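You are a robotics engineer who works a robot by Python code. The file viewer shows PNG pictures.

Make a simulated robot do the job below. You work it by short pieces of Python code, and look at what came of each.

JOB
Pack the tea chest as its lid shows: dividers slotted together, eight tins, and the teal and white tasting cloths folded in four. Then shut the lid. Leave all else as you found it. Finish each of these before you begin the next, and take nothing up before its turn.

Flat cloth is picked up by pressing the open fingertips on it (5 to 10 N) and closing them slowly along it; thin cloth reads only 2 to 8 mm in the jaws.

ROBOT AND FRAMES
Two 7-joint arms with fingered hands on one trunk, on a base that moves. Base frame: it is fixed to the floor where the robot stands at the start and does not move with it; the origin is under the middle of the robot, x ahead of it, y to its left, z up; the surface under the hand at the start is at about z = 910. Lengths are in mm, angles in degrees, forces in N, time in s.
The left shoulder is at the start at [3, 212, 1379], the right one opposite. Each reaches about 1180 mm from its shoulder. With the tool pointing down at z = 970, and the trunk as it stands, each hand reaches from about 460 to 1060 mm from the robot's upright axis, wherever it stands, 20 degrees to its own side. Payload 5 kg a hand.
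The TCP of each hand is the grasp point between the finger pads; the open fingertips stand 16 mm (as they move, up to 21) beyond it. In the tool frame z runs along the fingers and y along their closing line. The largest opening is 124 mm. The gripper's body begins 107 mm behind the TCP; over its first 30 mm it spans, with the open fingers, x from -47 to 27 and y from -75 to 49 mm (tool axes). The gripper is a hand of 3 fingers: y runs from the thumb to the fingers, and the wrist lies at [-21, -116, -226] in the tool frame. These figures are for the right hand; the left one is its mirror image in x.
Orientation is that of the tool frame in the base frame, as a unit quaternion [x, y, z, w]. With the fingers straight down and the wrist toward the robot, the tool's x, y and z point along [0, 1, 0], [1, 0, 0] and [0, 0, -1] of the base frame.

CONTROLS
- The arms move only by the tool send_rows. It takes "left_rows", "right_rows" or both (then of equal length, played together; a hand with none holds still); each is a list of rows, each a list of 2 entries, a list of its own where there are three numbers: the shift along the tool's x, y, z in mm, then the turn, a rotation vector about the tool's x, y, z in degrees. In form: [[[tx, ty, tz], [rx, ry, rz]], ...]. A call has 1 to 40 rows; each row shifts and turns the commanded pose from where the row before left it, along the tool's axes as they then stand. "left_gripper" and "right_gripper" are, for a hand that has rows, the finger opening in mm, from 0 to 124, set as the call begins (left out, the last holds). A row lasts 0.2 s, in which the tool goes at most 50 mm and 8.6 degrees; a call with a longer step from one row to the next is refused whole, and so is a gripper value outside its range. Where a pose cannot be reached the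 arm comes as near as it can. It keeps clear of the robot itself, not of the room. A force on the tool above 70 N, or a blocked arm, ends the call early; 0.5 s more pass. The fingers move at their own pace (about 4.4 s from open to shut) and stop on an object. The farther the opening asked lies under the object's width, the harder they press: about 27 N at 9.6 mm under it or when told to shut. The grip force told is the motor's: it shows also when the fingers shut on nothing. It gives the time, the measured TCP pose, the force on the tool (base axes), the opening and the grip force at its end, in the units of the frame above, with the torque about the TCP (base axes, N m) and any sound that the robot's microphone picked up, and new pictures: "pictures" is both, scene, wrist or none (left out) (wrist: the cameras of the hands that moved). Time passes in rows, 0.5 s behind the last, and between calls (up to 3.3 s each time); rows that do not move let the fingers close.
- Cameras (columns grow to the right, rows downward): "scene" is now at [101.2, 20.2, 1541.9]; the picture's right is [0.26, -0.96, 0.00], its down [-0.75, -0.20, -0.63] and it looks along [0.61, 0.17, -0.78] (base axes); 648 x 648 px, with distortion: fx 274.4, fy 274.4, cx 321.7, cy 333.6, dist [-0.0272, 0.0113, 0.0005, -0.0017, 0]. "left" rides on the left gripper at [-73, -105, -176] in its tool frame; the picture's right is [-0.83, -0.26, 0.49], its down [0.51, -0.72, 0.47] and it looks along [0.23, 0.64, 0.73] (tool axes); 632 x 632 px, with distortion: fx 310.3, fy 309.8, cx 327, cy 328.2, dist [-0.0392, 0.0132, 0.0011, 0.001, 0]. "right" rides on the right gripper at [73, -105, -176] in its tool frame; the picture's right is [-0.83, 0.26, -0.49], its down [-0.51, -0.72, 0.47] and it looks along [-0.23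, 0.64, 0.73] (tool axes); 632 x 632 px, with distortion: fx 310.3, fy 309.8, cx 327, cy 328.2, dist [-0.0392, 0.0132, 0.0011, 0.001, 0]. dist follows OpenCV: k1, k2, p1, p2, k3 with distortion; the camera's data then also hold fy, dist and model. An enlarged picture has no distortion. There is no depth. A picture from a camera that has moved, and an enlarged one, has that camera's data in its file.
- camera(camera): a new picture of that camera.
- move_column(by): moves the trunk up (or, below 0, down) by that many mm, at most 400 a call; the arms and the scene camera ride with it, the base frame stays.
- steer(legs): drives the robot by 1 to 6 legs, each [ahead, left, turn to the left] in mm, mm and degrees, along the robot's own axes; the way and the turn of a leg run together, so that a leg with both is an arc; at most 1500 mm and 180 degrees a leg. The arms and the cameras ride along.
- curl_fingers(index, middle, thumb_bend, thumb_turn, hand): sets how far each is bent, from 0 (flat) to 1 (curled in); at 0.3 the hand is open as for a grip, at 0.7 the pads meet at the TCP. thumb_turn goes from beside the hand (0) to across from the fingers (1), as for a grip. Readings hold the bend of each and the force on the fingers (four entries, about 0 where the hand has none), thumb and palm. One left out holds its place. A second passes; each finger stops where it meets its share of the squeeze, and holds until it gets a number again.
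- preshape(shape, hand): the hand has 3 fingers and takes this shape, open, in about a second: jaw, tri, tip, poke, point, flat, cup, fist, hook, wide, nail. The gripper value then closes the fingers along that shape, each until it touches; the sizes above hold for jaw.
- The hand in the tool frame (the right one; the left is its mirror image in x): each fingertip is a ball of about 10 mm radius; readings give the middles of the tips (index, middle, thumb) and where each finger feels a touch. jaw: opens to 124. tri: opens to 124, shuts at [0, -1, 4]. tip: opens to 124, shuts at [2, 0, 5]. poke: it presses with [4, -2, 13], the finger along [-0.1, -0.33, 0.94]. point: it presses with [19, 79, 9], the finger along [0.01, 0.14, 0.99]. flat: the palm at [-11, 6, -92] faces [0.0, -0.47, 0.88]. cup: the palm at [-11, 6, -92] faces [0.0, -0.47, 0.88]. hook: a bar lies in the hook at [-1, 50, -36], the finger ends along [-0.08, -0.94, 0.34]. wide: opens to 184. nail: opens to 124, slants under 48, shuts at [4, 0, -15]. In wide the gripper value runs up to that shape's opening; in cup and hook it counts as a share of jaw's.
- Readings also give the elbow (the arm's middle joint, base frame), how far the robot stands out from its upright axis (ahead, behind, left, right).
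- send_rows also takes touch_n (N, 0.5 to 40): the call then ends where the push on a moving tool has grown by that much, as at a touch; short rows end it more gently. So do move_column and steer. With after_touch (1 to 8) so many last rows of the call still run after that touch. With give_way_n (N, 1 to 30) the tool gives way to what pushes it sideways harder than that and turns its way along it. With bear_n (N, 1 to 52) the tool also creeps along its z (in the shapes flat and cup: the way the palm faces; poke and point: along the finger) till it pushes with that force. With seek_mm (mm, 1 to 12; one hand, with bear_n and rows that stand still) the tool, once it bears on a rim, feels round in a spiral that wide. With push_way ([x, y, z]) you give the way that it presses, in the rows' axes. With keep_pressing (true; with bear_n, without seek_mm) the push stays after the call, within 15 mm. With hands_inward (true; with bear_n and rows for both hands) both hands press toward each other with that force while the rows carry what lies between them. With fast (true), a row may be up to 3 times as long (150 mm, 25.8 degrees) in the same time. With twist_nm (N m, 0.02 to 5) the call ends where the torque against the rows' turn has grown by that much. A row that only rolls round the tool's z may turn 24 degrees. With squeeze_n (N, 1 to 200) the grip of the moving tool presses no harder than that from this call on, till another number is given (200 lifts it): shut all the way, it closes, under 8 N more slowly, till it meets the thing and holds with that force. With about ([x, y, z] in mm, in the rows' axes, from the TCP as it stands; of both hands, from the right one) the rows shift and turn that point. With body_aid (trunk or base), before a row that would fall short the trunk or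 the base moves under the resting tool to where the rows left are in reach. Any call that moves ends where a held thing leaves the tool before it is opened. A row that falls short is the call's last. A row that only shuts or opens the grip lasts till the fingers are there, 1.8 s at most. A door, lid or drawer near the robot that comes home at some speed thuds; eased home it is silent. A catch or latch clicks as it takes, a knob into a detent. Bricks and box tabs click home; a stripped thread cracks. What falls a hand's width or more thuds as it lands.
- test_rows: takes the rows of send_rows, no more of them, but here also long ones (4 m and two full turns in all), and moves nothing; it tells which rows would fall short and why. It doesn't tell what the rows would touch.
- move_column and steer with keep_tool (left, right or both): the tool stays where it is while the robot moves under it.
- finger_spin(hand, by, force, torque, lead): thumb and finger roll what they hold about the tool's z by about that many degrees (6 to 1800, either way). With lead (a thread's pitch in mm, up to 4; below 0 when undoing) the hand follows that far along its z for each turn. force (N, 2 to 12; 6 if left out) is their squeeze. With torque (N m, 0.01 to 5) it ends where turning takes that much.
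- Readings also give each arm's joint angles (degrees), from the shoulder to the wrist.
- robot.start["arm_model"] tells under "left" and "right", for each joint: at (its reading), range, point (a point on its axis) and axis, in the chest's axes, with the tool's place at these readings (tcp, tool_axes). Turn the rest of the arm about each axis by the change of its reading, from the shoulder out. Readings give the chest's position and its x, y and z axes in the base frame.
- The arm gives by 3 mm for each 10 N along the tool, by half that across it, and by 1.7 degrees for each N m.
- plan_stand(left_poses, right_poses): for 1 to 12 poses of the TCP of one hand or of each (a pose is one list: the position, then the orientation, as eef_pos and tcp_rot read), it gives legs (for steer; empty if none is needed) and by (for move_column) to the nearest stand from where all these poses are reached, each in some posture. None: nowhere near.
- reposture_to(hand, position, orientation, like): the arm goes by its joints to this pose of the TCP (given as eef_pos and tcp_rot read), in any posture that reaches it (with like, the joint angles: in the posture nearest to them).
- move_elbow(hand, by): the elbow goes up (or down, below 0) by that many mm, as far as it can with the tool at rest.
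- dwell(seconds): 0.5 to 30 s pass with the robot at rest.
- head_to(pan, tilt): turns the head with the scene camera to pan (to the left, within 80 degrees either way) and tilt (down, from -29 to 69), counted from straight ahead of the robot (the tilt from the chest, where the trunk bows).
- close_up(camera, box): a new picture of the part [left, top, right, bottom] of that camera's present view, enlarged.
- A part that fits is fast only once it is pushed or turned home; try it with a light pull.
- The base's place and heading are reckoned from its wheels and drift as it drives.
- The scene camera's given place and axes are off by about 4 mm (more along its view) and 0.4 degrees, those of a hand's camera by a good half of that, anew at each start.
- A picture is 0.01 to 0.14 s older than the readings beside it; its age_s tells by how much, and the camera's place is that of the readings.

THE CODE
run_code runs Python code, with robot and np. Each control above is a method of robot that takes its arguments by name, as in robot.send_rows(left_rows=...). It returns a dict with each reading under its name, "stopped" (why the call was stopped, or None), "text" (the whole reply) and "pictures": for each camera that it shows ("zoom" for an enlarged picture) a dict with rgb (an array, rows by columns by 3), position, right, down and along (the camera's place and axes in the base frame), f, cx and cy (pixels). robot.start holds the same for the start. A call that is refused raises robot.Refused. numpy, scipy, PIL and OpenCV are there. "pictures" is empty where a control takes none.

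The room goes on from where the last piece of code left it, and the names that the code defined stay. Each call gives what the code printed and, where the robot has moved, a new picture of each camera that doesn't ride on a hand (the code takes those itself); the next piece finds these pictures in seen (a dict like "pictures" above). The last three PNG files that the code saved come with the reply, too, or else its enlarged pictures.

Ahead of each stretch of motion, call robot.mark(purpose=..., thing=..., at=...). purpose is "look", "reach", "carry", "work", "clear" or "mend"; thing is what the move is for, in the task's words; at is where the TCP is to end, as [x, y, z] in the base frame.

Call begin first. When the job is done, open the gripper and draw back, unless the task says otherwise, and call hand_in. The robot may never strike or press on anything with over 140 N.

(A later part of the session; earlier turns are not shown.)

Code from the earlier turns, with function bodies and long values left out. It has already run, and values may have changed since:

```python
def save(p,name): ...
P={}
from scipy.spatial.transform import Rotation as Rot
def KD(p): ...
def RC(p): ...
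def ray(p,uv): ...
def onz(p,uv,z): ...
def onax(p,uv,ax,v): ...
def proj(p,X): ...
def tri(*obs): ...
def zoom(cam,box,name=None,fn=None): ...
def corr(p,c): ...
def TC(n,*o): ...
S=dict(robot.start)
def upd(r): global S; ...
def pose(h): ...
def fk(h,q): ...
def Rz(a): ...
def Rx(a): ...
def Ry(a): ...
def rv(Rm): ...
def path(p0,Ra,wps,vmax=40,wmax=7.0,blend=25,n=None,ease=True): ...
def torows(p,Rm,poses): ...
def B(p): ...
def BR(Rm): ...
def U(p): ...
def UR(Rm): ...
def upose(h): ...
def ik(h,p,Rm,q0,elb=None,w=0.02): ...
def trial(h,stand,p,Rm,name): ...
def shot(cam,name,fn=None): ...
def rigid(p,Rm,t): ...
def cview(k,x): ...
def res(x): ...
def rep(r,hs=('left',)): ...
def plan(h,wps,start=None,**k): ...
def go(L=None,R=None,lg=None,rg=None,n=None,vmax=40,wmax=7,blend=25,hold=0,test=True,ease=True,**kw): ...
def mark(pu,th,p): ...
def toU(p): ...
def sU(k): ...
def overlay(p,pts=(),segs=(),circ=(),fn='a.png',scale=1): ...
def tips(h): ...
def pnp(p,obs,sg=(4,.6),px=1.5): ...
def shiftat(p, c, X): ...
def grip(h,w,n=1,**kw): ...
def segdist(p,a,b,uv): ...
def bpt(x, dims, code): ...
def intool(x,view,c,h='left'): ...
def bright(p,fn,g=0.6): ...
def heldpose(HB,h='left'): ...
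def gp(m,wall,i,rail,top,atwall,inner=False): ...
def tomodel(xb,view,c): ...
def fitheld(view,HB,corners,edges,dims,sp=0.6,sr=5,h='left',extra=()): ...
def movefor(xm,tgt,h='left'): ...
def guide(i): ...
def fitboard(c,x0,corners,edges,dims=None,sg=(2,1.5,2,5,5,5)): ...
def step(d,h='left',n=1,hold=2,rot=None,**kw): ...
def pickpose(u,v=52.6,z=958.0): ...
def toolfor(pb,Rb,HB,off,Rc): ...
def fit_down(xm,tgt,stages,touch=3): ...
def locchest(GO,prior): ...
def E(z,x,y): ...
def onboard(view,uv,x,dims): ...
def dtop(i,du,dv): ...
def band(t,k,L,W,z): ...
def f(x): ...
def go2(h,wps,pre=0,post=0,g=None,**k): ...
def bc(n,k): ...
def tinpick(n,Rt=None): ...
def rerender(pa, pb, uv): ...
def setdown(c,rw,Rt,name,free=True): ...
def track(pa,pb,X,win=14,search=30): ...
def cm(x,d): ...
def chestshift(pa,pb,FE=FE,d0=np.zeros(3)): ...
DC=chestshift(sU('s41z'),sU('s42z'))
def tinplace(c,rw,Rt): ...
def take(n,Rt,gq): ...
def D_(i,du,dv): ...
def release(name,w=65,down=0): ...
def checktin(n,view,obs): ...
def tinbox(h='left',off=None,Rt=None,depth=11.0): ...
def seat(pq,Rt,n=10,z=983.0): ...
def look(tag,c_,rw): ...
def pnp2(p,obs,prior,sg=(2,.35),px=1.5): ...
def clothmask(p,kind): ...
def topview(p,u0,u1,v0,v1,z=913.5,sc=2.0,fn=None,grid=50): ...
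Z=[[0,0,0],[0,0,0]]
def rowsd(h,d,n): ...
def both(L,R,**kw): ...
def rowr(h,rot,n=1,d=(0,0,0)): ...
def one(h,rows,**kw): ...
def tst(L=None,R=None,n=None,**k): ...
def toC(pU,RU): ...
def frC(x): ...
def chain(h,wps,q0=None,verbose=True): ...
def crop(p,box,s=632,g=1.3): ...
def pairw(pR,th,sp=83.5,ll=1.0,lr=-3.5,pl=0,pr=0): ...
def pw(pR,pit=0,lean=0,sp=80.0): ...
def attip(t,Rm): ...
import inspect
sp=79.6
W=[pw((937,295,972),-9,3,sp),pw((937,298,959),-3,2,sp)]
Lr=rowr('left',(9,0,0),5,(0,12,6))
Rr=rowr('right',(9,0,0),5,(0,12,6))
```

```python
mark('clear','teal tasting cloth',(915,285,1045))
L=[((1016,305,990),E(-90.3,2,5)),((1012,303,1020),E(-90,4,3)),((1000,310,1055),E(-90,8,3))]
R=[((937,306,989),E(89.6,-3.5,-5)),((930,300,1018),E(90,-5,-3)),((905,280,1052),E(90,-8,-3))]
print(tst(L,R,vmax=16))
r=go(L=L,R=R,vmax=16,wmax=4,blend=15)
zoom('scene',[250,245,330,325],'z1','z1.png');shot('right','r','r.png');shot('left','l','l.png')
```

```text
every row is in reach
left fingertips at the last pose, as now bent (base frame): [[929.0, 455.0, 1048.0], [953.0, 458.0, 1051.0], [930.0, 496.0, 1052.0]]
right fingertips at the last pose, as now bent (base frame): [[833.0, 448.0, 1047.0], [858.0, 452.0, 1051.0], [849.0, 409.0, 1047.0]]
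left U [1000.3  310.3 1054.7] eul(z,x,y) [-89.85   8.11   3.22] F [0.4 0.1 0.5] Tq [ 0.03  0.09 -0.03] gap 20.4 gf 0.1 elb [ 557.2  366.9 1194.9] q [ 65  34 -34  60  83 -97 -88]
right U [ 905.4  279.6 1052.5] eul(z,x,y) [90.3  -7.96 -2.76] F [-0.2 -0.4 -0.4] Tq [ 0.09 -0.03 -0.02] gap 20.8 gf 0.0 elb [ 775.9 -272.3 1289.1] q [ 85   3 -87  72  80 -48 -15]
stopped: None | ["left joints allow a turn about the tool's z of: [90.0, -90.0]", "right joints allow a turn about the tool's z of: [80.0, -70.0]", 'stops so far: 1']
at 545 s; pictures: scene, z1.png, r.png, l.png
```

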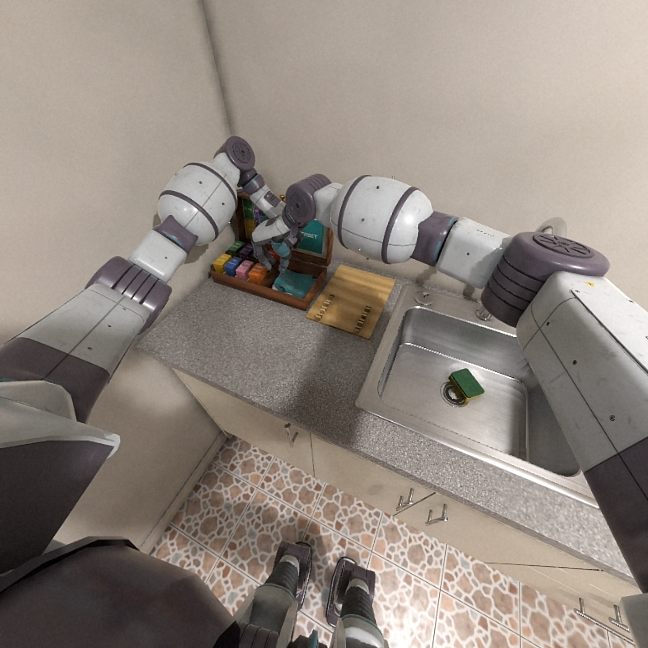

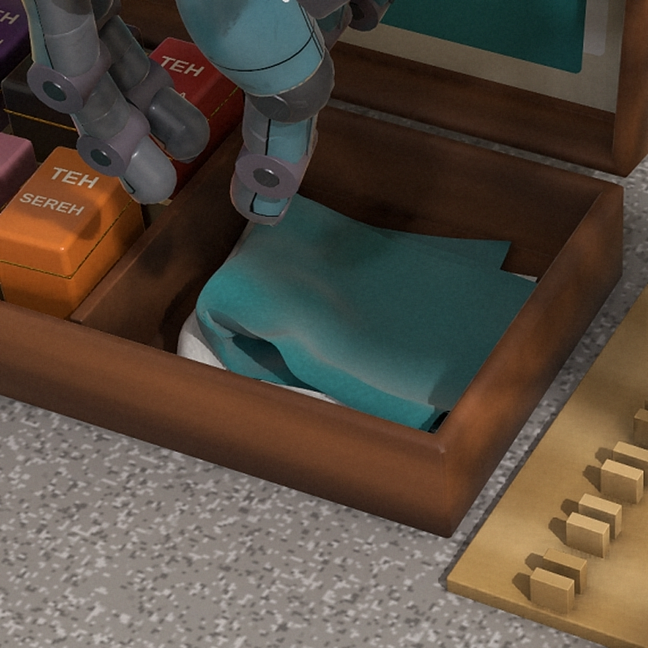

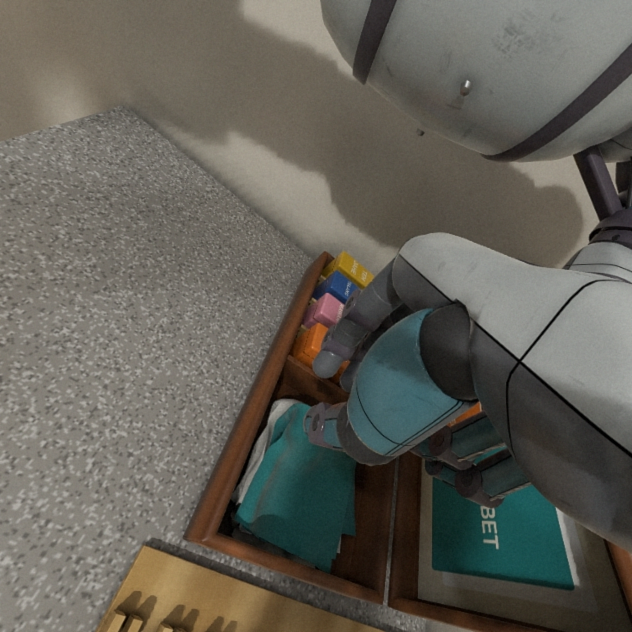

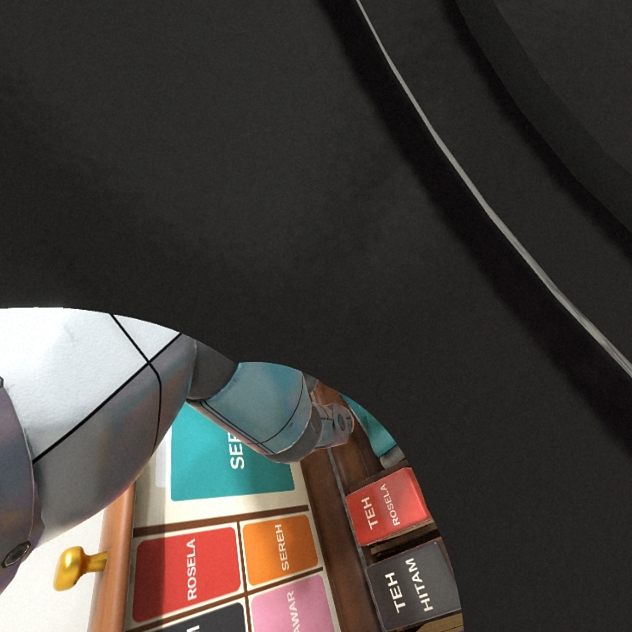

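```python
zoom('right',[200,380,400,580],'z2','z2.png');bright(P['z2'],'z2.png',1.6)
zoom('left',[20,500,150,630],'z3','z3.png')
zoom('scene',[265,255,325,315],'z1','z1.png');bright(P['z1'],'z1.png',1.4)
```

```text
at 545 s; pictures: z2.png, z3.png, z1.png
```

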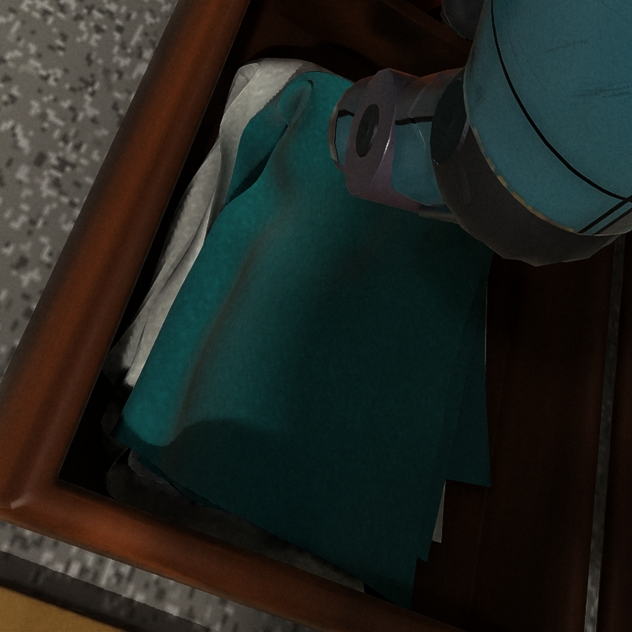

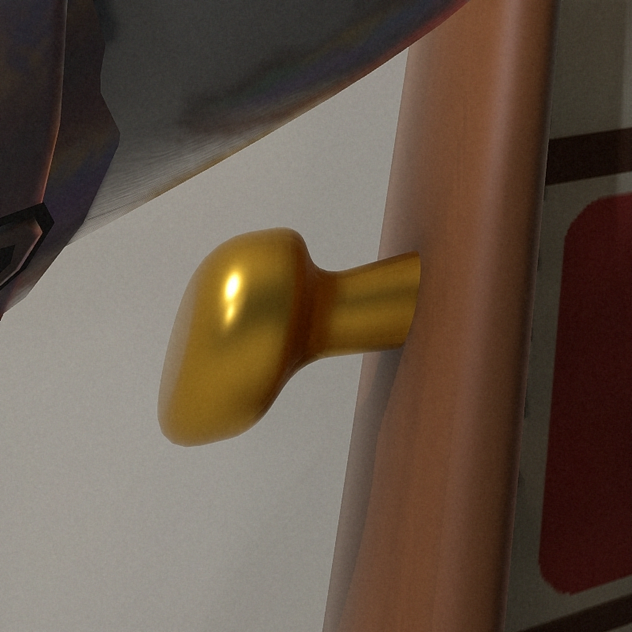

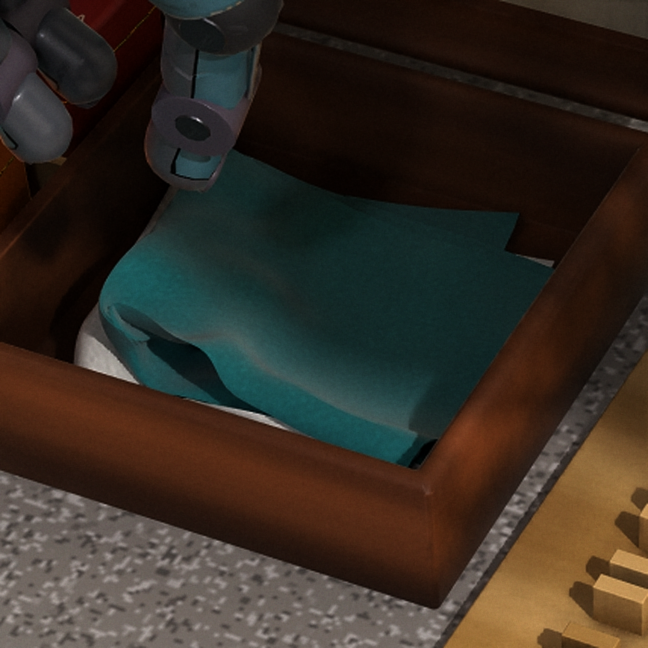

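```python
bright(P['z2'],'z2.png',0.65);bright(P['z1'],'z1.png',0.7)
a=sU('z1');b=toU(P['z2'])
for n,p,q in [('hump',(207,352),(260,175)),('foldcorner',(115,305),(305,85)),('far',(518,212),(491,486)),('nearright',(420,437),(113,435)),('rim',(428,468),(58,480))]:
    print(n,tri((a,p),(b,q)))
```

```text
hump (array([930.8, 278.6, 950.1]), array([2.4, 2.4]))
foldcorner (array([930.3, 308.2, 958.5]), array([1.7, 1.7]))
far (array([1074. ,  242.8,  910.1]), array([0.4, 0.4]))
nearright (array([917.5, 201.8, 954.7]), array([4.2, 4.2]))
rim (array([907. , 191.2, 956.3]), array([2., 2.]))
at 545 s; pictures: z2.png, z1.png
```

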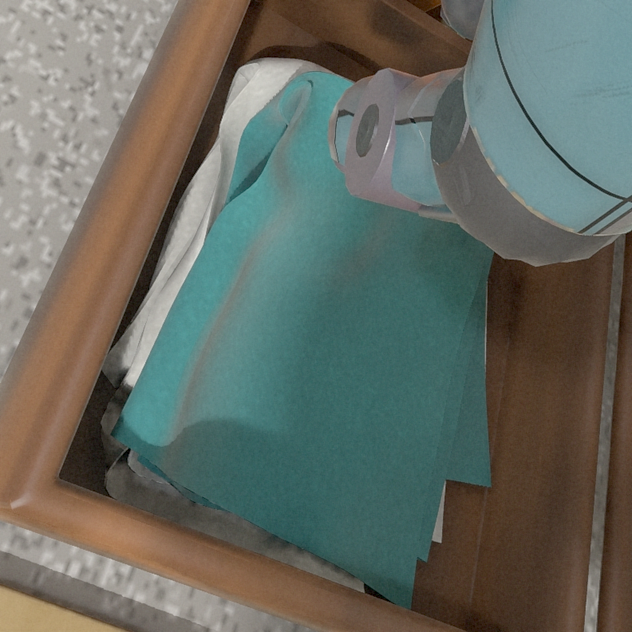

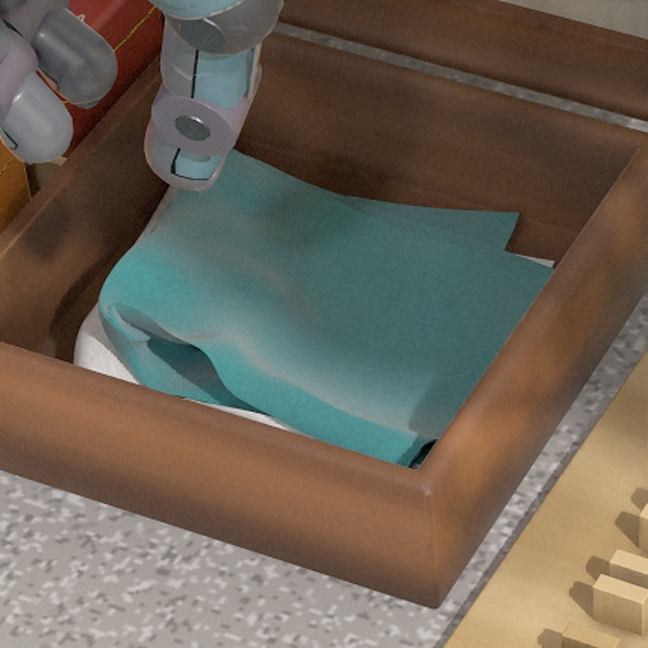

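```python
H=np.array([1072,961.]);K0=np.array([1116,1149.]);rad=np.linalg.norm(K0-H);a0=np.degrees(np.arctan2(K0[1]-H[1],K0[0]-H[0]));print(rad,a0)
def Rv(a):return Rot.from_euler('y',a,degrees=True).as_matrix()
def arc(h,phi0,phi1,pit,n=6):
    out=[]
    for t in np.linspace(0,1,n):
        a=np.radians(a0+100*t);p=np.array([H[0]+rad*np.cos(a),364,H[1]+rad*np.sin(a)]);ph=phi0+(phi1-phi0)*t
        out.append((p,Rv(-ph)@(E(-90,0,pit) if h=='left' else E(90,0,pit))))
    return out
for h,pit in[('left',0),('left',12),('right',0)]:
    print(h,pit);W=arc(h,35,60,pit);print(W[0][1][:,2]);chain(h,W)
print(S.keys())
```

```text
193.08029417835473 76.82744657667311
left 0
[ 0.6  0.  -0.8]
left [1116.  364. 1149.] err 0.0 0.0 q [  73   32  -28   47   84  -84 -111] elb [ 591.  356. 1244.] wr [1004.  480. 1346.]
left [1049.  364. 1153.] err 0.0 0.0 q [  61   40  -22   69   88  -81 -105] elb [ 512.  402. 1186.] wr [ 920.  480. 1339.]
left [ 985.  364. 1133.] err 0.0 0.0 q [  47   46  -16   83   91  -76 -105] elb [ 432.  428. 1144.] wr [ 840.  480. 1308.]
left [ 931.  364. 1093.] err 0.0 0.0 q [  33   48   -8   92   93  -70 -109] elb [ 356.  435. 1108.] wr [ 772.  480. 1254.]
left [ 894.  364. 1037.] err 0.0 0.0 q [  21   47   -1   96   95  -64 -118] elb [ 297.  420. 1072.] wr [ 722.  480. 1184.]
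left [879. 364. 972.] err 0.0 0.0 q [  14   43    3   94   96  -60 -130] elb [ 266.  390. 1036.] wr [ 695.  480. 1103.]
left 12
[ 0.6  0.2 -0.8]
left [1116.  364. 1149.] err 0.0 0.0 q [  71   34  -32   58   75  -79 -100] elb [ 575.  368. 1230.] wr [ 993.  430. 1362.]
left [1049.  364. 1153.] err 0.0 0.0 q [ 60  42 -27  77  77 -76 -95] elb [ 498.  413. 1187.] wr [ 908.  430. 1354.]
left [ 985.  364. 1133.] err 0.0 0.0 q [ 47  49 -21  91  80 -69 -94] elb [ 416.  444. 1156.] wr [ 827.  430. 1321.]
left [ 931.  364. 1093.] err 0.0 0.0 q [ 33  53 -14 100  81 -60 -96] elb [ 336.  456. 1133.] wr [ 757.  430. 1267.]
left [ 894.  364. 1037.] err 0.0 0.0 q [  19   54   -8  104   82  -51 -103] elb [ 273.  449. 1106.] wr [ 706.  430. 1195.]
left [879. 364. 972.] err 0.0 0.0 q [  10   50   -5  102   85  -43 -115] elb [ 237.  423. 1071.] wr [ 678.  430. 1113.]
right 0
[ 0.6  0.  -0.8]
right [1116.  364. 1149.] err 1.1 0.2 q [ 94 -23 -90  18  91 -39 -52] elb [ 696.  -72. 1361.] wr [1003.  247. 1345.]
right [1049.  364. 1153.] err 0.0 0.0 q [ 96 -11 -97  51  65 -38 -17] elb [ 748. -158. 1376.] wr [ 920.  248. 1339.]
right [ 985.  364. 1133.] err 0.0 0.0 q [ 95  -8 -97  66  45 -44   1] elb [ 759. -184. 1362.] wr [ 841.  248. 1308.]
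right [ 931.  364. 1093.] err 0.0 0.0 q [ 91  -7 -99  75  30 -50  12] elb [ 758. -188. 1329.] wr [ 772.  248. 1254.]
right [ 894.  364. 1037.] err 0.0 0.0 q [  86   -8 -102   78   16  -54   19] elb [ 748. -182. 1285.] wr [ 722.  248. 1184.]
right [879. 364. 972.] err 0.0 0.0 q [  80  -10 -107   76    4  -55   24] elb [ 731. -172. 1239.] wr [ 695.  248. 1103.]
dict_keys(['stopped', 'text', 'clock', 'left_eef_pos', 'left_tcp_rot', 'left_force', 'left_torque', 'left_finger_gap', 'left_finger_force', 'left_shape', 'left_bend', 'left_finger forces', 'left_fingertips', 'left_joint angles', 'left_elbow', 'right_eef_pos', 'right_tcp_rot', 'right_force', 'right_torque', 'right_finger_gap', 'right_finger_force', 'right_shape', 'right_bend', 'right_finger forces', 'right_fingertips', 'right_joint angles', 'right_elbow', 'trunk travel left (down, up)', 'robot x, y, heading', 'stands out', 'chest position', 'chest axes', 'head pan, tilt', 'pictures', 'arm_model', "left joints allow a turn about the tool's z of", "right joints allow a turn about the tool's z of", 'left_touch', 'stopped in row 4 (left hand)', 'left_mean force', 'right_mean force', 'stopped in row 5 (left hand)', 'stopped in row 6 (left hand)', 'stopped in row 7 (left hand)', 'stopped in row 11 (left hand)', 'stopped in row 12 (left hand)', 'right_touch', 'stopped in row 7 (right hand)', 'the left forearm leant on something, up to 44 N', 'stops so far', 'stopped in row 8 (left hand)', 'the left forearm leant on something, up to 5 N'])
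at 545 s; pictures: none, as the robot has not moved
```

```python
def RL(ph,pit=10):return Rv(-ph)@E(-90,0,pit)
L=[((1000,320,1110),RL(12,5)),((1020,342,1190),RL(22,9)),((1060,352,1212),RL(26,10))]
R=[((892,200,1075),E(88,-6,-3)),((870,10,1080),E(85,-3,-3))]
print(tst(L,R,vmax=30));chain('left',L)
mark('reach','knob of the lid',(1060,352,1212))
r=go(L=L,R=R,lg=46,rg=50,vmax=30,wmax=5,blend=25)
shot('right','r','r.png');shot('left','l','l.png');zoom('scene',[220,160,350,290],'z1','z1.png')
```

```text
every row is in reach
left fingertips at the last pose, as now bent (base frame): [[985.0, 509.0, 1201.0], [1006.0, 511.0, 1211.0], [982.0, 548.0, 1211.0]]
right fingertips at the last pose, as now bent (base frame): [[845.0, 177.0, 1076.0], [870.0, 179.0, 1078.0], [857.0, 137.0, 1075.0]]
left [1000  320 1110] err 0.0 0.0 q [ 67  36 -33  65  82 -98 -86] elb [ 551.  382. 1210.] wr [ 972.  416. 1344.]
left [1020  342 1190] err 0.0 0.0 q [ 70  39 -31  69  80 -95 -87] elb [ 548.  397. 1236.] wr [ 950.  421. 1421.]
left [1060  352 1212] err 0.0 0.0 q [ 74  36 -32  63  78 -92 -91] elb [ 571.  383. 1257.] wr [ 973.  427. 1439.]
left U [1059.8  352.2 1212.6] eul(z,x,y) [-90.08  25.96   9.82] F [0.8 0.2 1.3] Tq [ 0.04  0.23 -0.06] gap 44.9 gf 0.0 elb [ 571.8  381.8 1257. ] q [ 74  36 -31  63  77 -92 -92]
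right U [ 870.1   10.3 1080.5] eul(z,x,y) [84.99 -3.   -3.09] F [-0.1 -0.1 -0.5] Tq [ 0.06 -0.02 -0.01] gap 48.0 gf 0.0 elb [ 749.3 -544.9 1302.1] q [ 85  36 -85 106  83 -50  -8]
stopped: None | ["left joints allow a turn about the tool's z of: [100.0, -300.0]", "right joints allow a turn about the tool's z of: [160.0, -170.0]", 'stops so far: 1']
at 549 s; pictures: scene, r.png, l.png, z1.png
```

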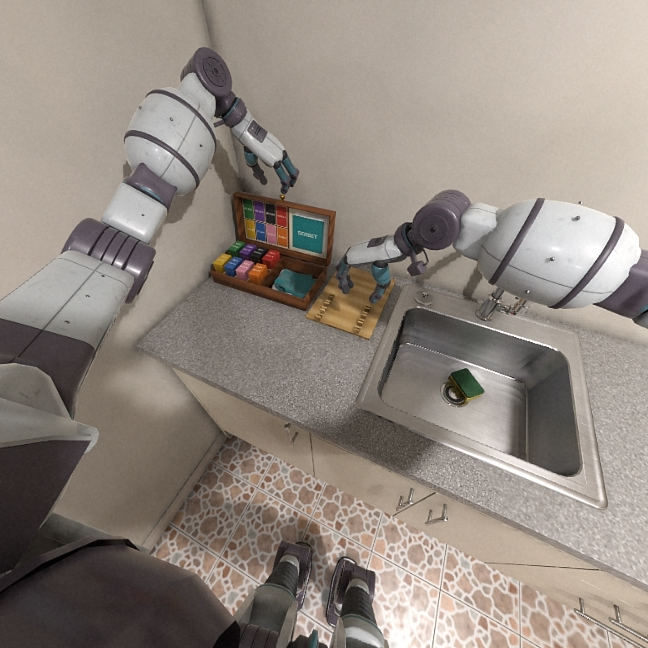

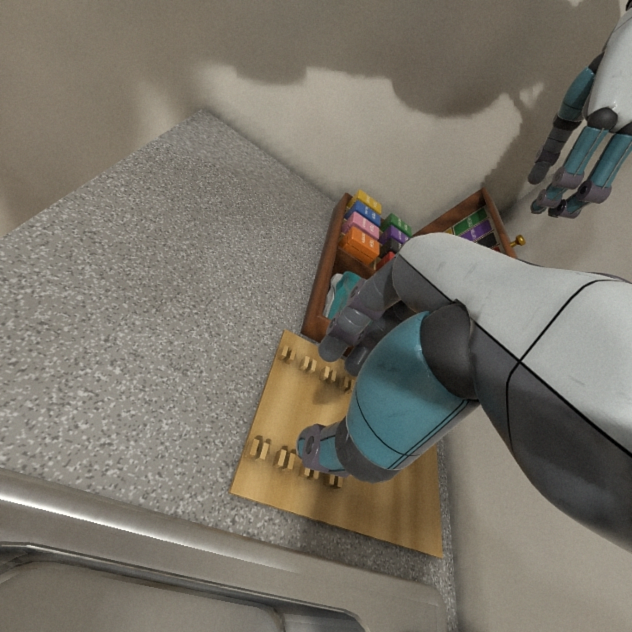

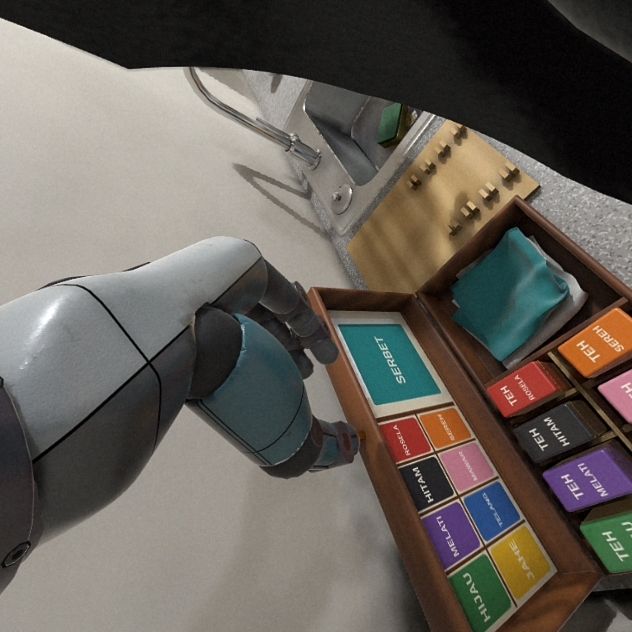

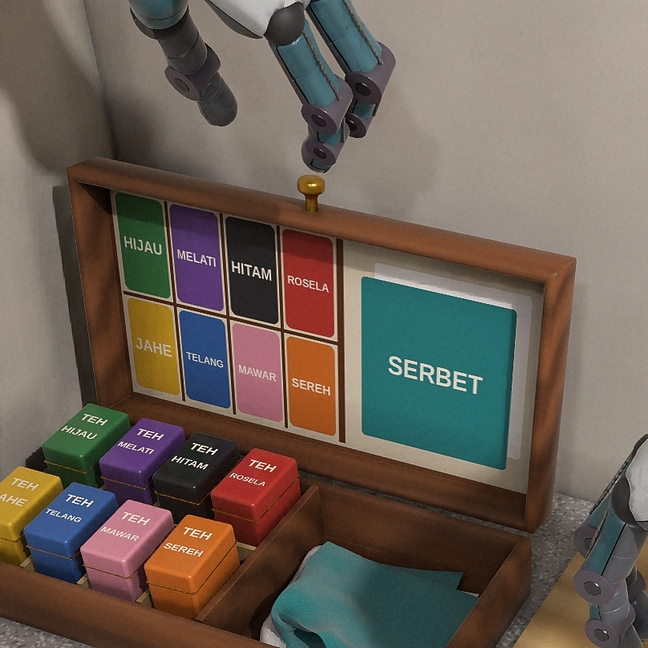

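```python
zoom('left',[430,200,610,380],'zl','zl.png');bright(P['zl'],'zl.png',0.7)
zoom('right',[470,160,590,280],'zr','zr.png')
zoom('scene',[255,160,315,220],'zs','zs.png')
```

```text
at 549 s; pictures: zl.png, zr.png, zs.png
```

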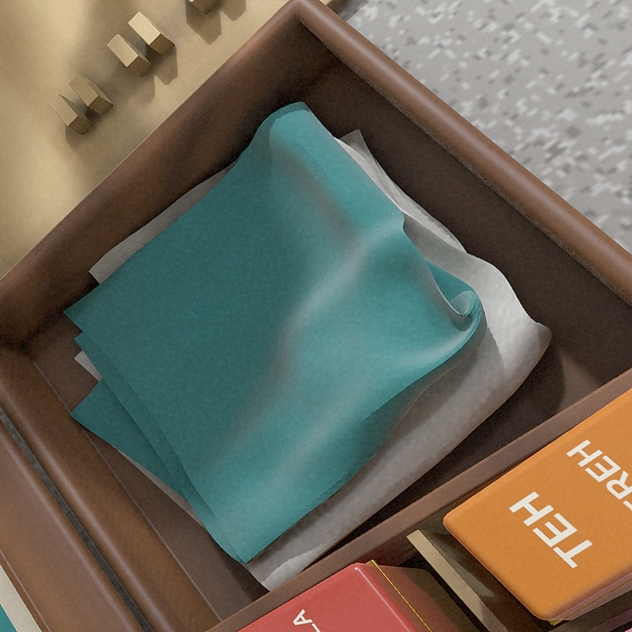

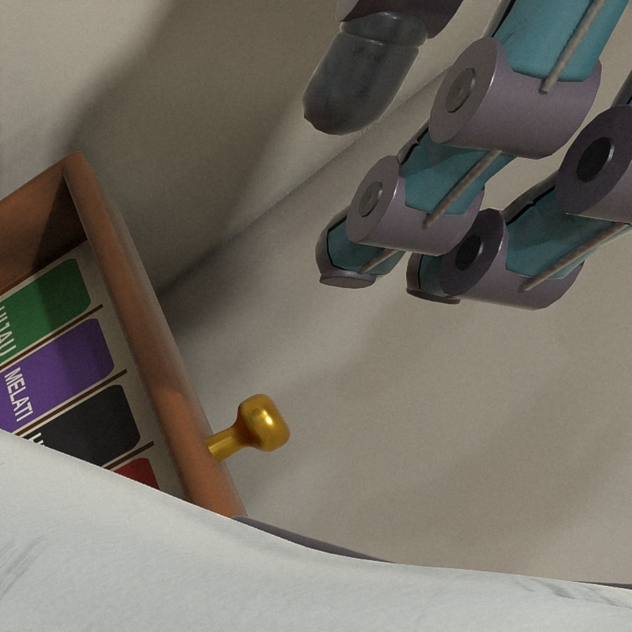

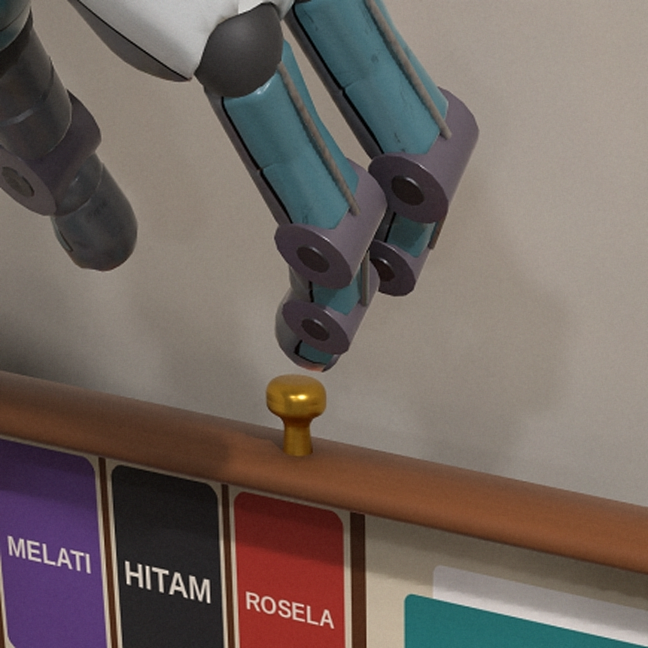

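```python
a=sU('zs');b=toU(P['zr']);c=toU(P['z3'])
hd=[(a,(296,398)),(b,(263,423)),(c,(235,338))];ft=[(a,(298,450)),(b,(214,448)),(c,(412,300))]
for o in(hd,ft):
    print(tri(*o),tri(o[0],o[1]),tri(o[0],o[2]),tri(o[1],o[2]))
X=tri(*hd)[0]
for p,w in((a,60),(b,62),(c,215)):print('dia',w*np.linalg.norm(X-np.array(p['position']))/p['f'])
print(tips('left'))
for p in(a,b):print(proj(p,tips('left')))
zoom('left',[280,260,460,440],'zl2','zl2.png');zoom('scene',[295,200,355,280],'zs2','zs2.png');zoom('left',[300,380,400,480],'zl3','zl3.png')
```

```text
(array([1118.1,  366.5, 1150.1]), array([3.3, 4.2, 1.9])) (array([1110.4,  358.3, 1154.1]), array([2.7, 2.7])) (array([1121.2,  367. , 1146.6]), array([1., 1.])) (array([1118.4,  367.8, 1151.5]), array([2.7, 2.7]))
(array([1115.3,  366.5, 1135.8]), array([3.3, 4.7, 2.5])) (array([1106.9,  357.5, 1140.6]), array([2.7, 2.7])) (array([1119.2,  367.1, 1131.4]), array([0.5, 0.5])) (array([1115.2,  367.9, 1137.2]), array([3.3, 3.3]))
dia 20.098317531873512
dia 23.13622583885681
dia 34.3983850804044
[array([1057.2,  320.7, 1198.6]), array([1078.7,  320.3, 1210.3]), array([1059. ,  386.9, 1213.9])]
[[303.7 327.8]
 [340.3 250.4]
 [ 87.  221.6]]
[[331.6 267.8]
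 [429.4 284.8]
 [323.8 114. ]]
at 549 s; pictures: zl2.png, zs2.png, zl3.png
```

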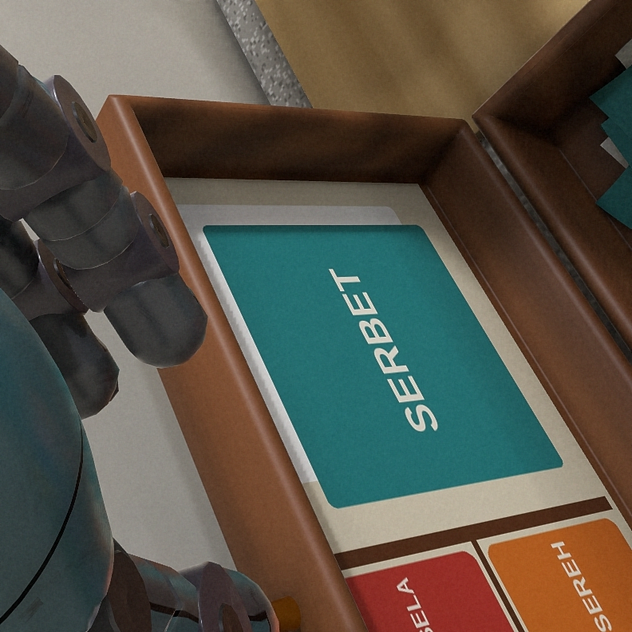

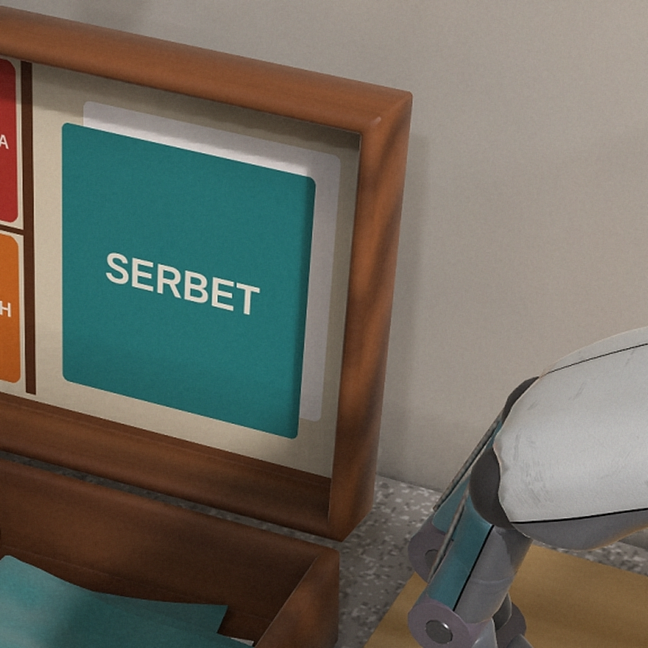

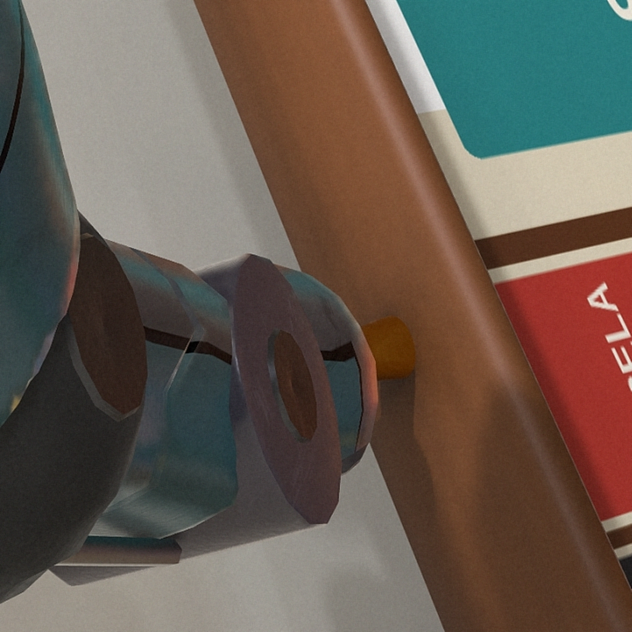

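```python
d=toU(P['zl3'])
hd=[(a,(289,389)),(b,(249,433)),(c,(235,338))];ft=[(a,(291,441)),(b,(200,458)),(c,(412,300)),(d,(392,349))]
Xh=tri(*hd);Xf=tri(*ft);print(Xh,Xf,tri(ft[2],ft[3]))
for p,w in((a,60),(b,62),(c,215)):print('dia',w*((Xh[0]-np.array(p['position']))@np.array(p['along']))/p['f'])
e=toU(P['zl2']);s2=sU('zs2')
for n,p,q in[('lid inner top right',(133,107),(361,134)),('lid inner bottom right',(462,133),(331,524)),('teal tl',(203,226),(317,179)),('teal br',(563,467),(62,381)),('teal bl',(421,225),(298,439)),('teal tr',(331,509),(62,122)),('chest inner far right',(487,118),(324,550))]:
    print(n,tri((e,p),(s2,q)))
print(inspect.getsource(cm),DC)
```

```text
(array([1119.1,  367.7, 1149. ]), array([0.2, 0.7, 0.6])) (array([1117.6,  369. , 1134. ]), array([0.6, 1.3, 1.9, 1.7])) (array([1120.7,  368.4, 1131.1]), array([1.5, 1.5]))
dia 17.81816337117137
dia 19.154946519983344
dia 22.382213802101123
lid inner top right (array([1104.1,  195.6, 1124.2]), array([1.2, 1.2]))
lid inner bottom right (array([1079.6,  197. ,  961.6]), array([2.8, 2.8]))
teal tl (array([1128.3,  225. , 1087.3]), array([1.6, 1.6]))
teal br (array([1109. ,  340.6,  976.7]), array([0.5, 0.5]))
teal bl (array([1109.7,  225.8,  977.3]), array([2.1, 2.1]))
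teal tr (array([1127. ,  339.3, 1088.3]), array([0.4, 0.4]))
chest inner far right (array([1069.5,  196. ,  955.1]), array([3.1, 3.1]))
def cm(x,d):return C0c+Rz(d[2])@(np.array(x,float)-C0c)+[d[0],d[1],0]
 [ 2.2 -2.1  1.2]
at 549 s; pictures: none, as the robot has not moved
```

```python
mark('reach','knob of the lid',(1116,368,1152))
r=upd(robot.preshape(shape='tip',hand='left'));print(S['left_fingertips'],S['left_finger_gap'],S['left_bend'])
zoom('scene',[230,120,330,220],'zs','zs.png')
```

```text
[[-0.5, 71.6, 3.1], [13.6, -4.1, -55.3], [-0.1, -72.6, 2.6]] 119.4 [0.3, 0.92, 0.3, 0.98]
at 549 s; pictures: scene, zs.png
```

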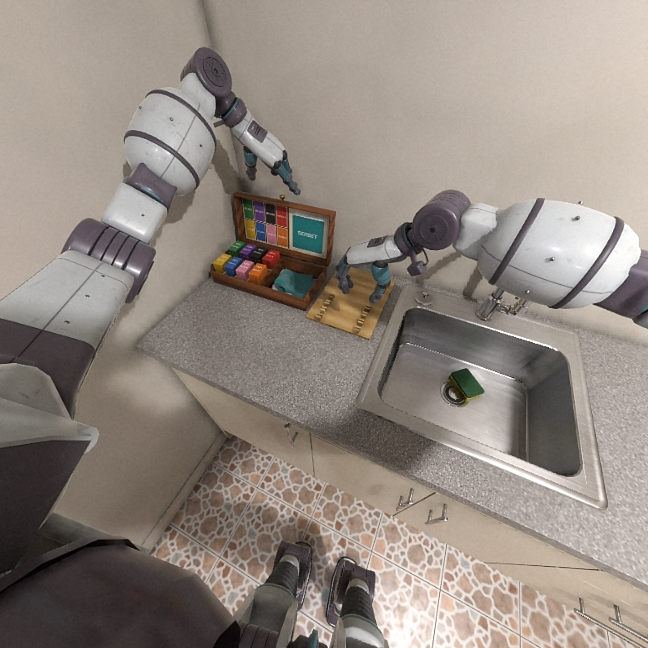

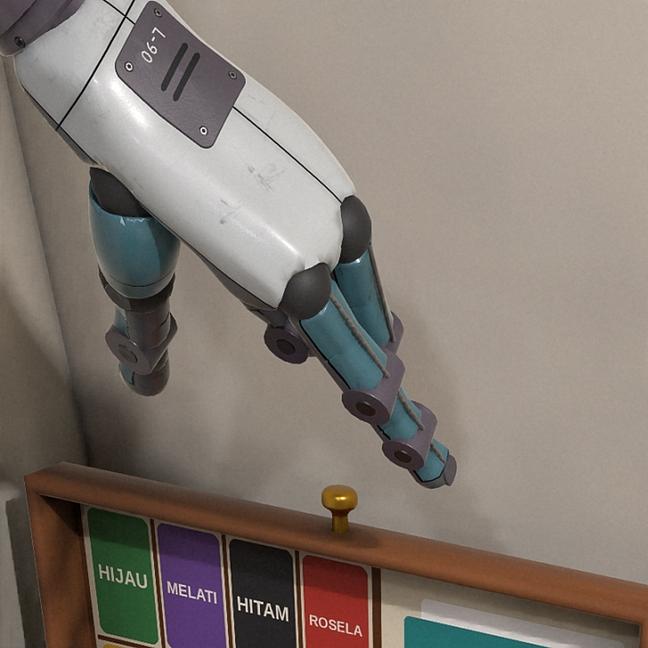

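```python
KN=np.array([1119.5,368,1148.5]);PT=np.array([-1,0,4.5])
R0k=Rz(1.2)@RL(30,7) if Rz(1.2).shape==(3,3) else None
print(Rz(90))
pg=KN-R0k@PT;pre=pg-R0k[:,2]*14
print(pg,pre,tst([(pre,R0k),(pg,R0k)]));chain('left',[(pg,R0k)])
mark('reach','knob of the lid',pg)
r=go(L=[(pg-R0k[:,2]*45,R0k),(pre,R0k)],lg=38,n=13,blend=20)
print(S['left_fingertips'],tips('left'))
zoom('right',[470,190,570,290],'zr','zr.png');zoom('scene',[258,170,308,220],'zs','zs.png');zoom('left',[270,330,400,460],'zl','zl.png')
```

```text
[[ 0. -1.  0.]
 [ 1.  0.  0.]
 [ 0.  0.  1.]]
[1118.1  367.4 1152.9] [1111.2  365.6 1164.9] every row is in reach
left fingertips at the last pose, as now bent (base frame): [[1059.0, 484.0, 1141.0], [1025.0, 546.0, 1206.0], [1023.0, 622.0, 1157.0]]
left [1118.  367. 1153.] err 0.0 0.0 q [  75   31  -31   48   77  -85 -104] elb [ 600.  350. 1256.] wr [1016.  453. 1370.]
left U [1110.9  365.9 1163.6] eul(z,x,y) [-89.05  29.92   7.14] F [ 0.6 -0.1  1.2] Tq [ 0.12  0.2  -0.04] gap 35.9 gf 0.2 elb [ 595.7  355.1 1255. ] q [  75   32  -30   50   77  -86 -102]
stopped: None | ["left joints allow a turn about the tool's z of: [80.0, -290.0]", 'stops so far: 1']
[[-1.7, 28.0, 4.5], [12.9, -5.7, -57.0], [0.4, -30.1, 4.2]] [array([1113.8,  338.7, 1155.9]), array([1093.5,  364.1, 1219.7]), array([1111. ,  396.2, 1163.4])]
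at 553 s; pictures: scene, zr.png, zs.png, zl.png
```

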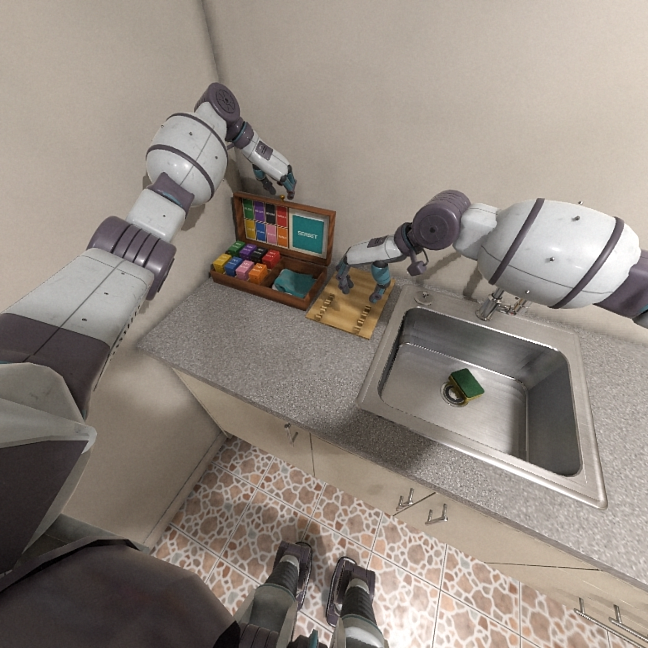

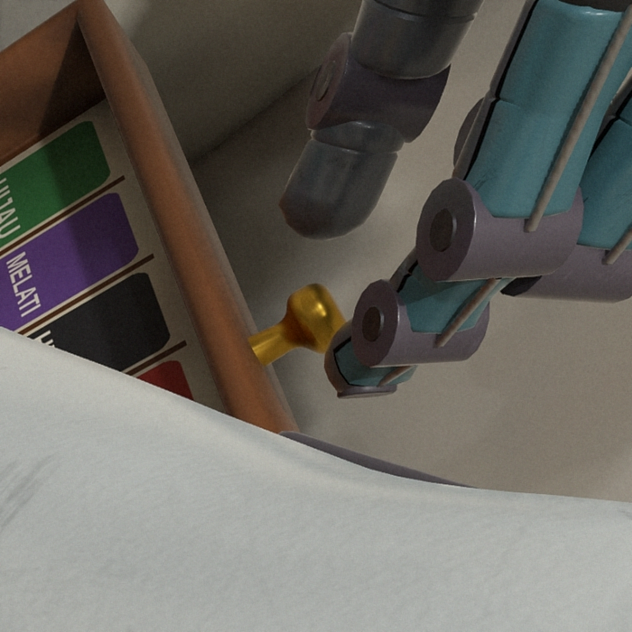

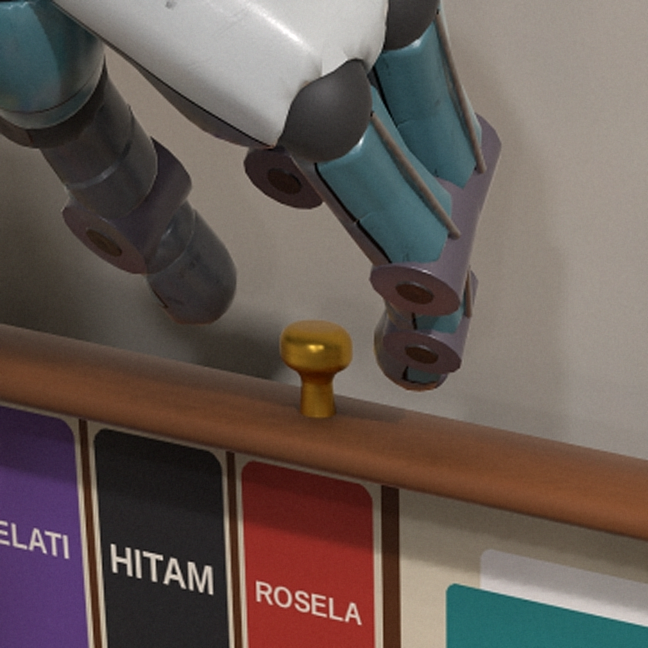

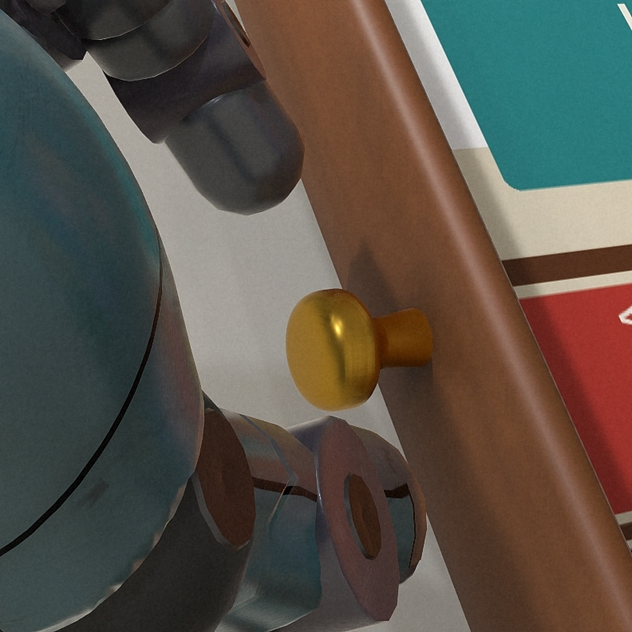

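```python
a=sU('zs');b=toU(P['zr']);c=toU(P['zl'])
T=tips('left')
for p in(a,b,c):print(proj(p,[T[0],T[2],KN]))
I=tri((a,(413,352)),(b,(363,358)),(c,(243,153)));Th=tri((a,(193,280)),(b,(324,197)),(c,(362,510)));K=tri((a,(316,346)),(b,(316,317)),(c,(334,349)))
print(I,Th,K);print('off',I[0]-T[0],Th[0]-T[2]);print('knob in told',K[0]-(I[0]-T[0]+Th[0]-T[2])/2)
```

```text
[[397.2 338.7]
 [182.6 267.9]
 [307.5 337.4]]
[[341.7 366.2]
 [305.9 215.2]
 [297.  332.8]]
[[248.1 147.3]
 [344.7 502.9]
 [329.  332.2]]
(array([1115. ,  337.3, 1156.4]), array([4. , 4. , 1.6])) (array([1109.6,  395.9, 1164.4]), array([4.1, 4.6, 2.9])) (array([1120. ,  368.8, 1149.5]), array([4. , 4.2, 2.1]))
off [ 1.2 -1.4  0.5] [-1.3 -0.4  0.9]
knob in told [1120.1  369.7 1148.8]
at 553 s; pictures: none, as the robot has not moved
```

```python
KN=np.array([1120,369.3,1148.8]);pg=KN-R0k@PT
mark('reach','knob of the lid',pg)
r=go(L=[(pg,R0k)],lg=28,n=4,touch_n=4)
if not r['stopped']:
    r=upd(robot.send_rows(left_rows=[[[0,0,0],[0,0,0]]]*3,left_gripper=0,squeeze_n=12));rep(r)
print(S['left_fingertips'],S['left_finger forces'],tips('left'))
zoom('right',[470,190,570,290],'zr','zr.png');zoom('scene',[258,170,308,220],'zs','zs.png');zoom('left',[270,330,400,460],'zl','zl.png')
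```

```text
left U [1118.8  368.8 1152.9] eul(z,x,y) [-88.52  29.85   7.02] F [ 0.5 -0.3  1.4] Tq [ 0.12  0.19 -0.01] gap 27.8 gf 0.0 elb [ 601.8  349.1 1256.9] q [  75   31  -31   48   76  -85 -104]
stopped: None | ["left joints allow a turn about the tool's z of: [80.0, -280.0]", 'stops so far: 1']
left U [1118.9  367.8 1153. ] eul(z,x,y) [-88.52  29.85   7.02] F [ 1.2 -2.2  1.6] Tq [-0.    0.21 -0.06] gap 13.2 gf 11.6 elb [ 601.7  349.2 1256.1] q [  75   31  -30   48   76  -85 -103]
stopped: None | ["left joints allow a turn about the tool's z of: [80.0, -280.0]", 'stops so far: 1']
[[-3.9, 15.6, 5.5], [12.9, -5.2, -67.9], [-0.3, -17.3, 3.2]] [12.1, 0.1, 0.1, 0.0, 9.0, 0.0] [array([1119.5,  353. , 1144.7]), array([1096.3,  364.1, 1218.4]), array([1118.7,  385.4, 1151.9])]
at 556 s; pictures: scene, zr.png, zs.png, zl.png
```

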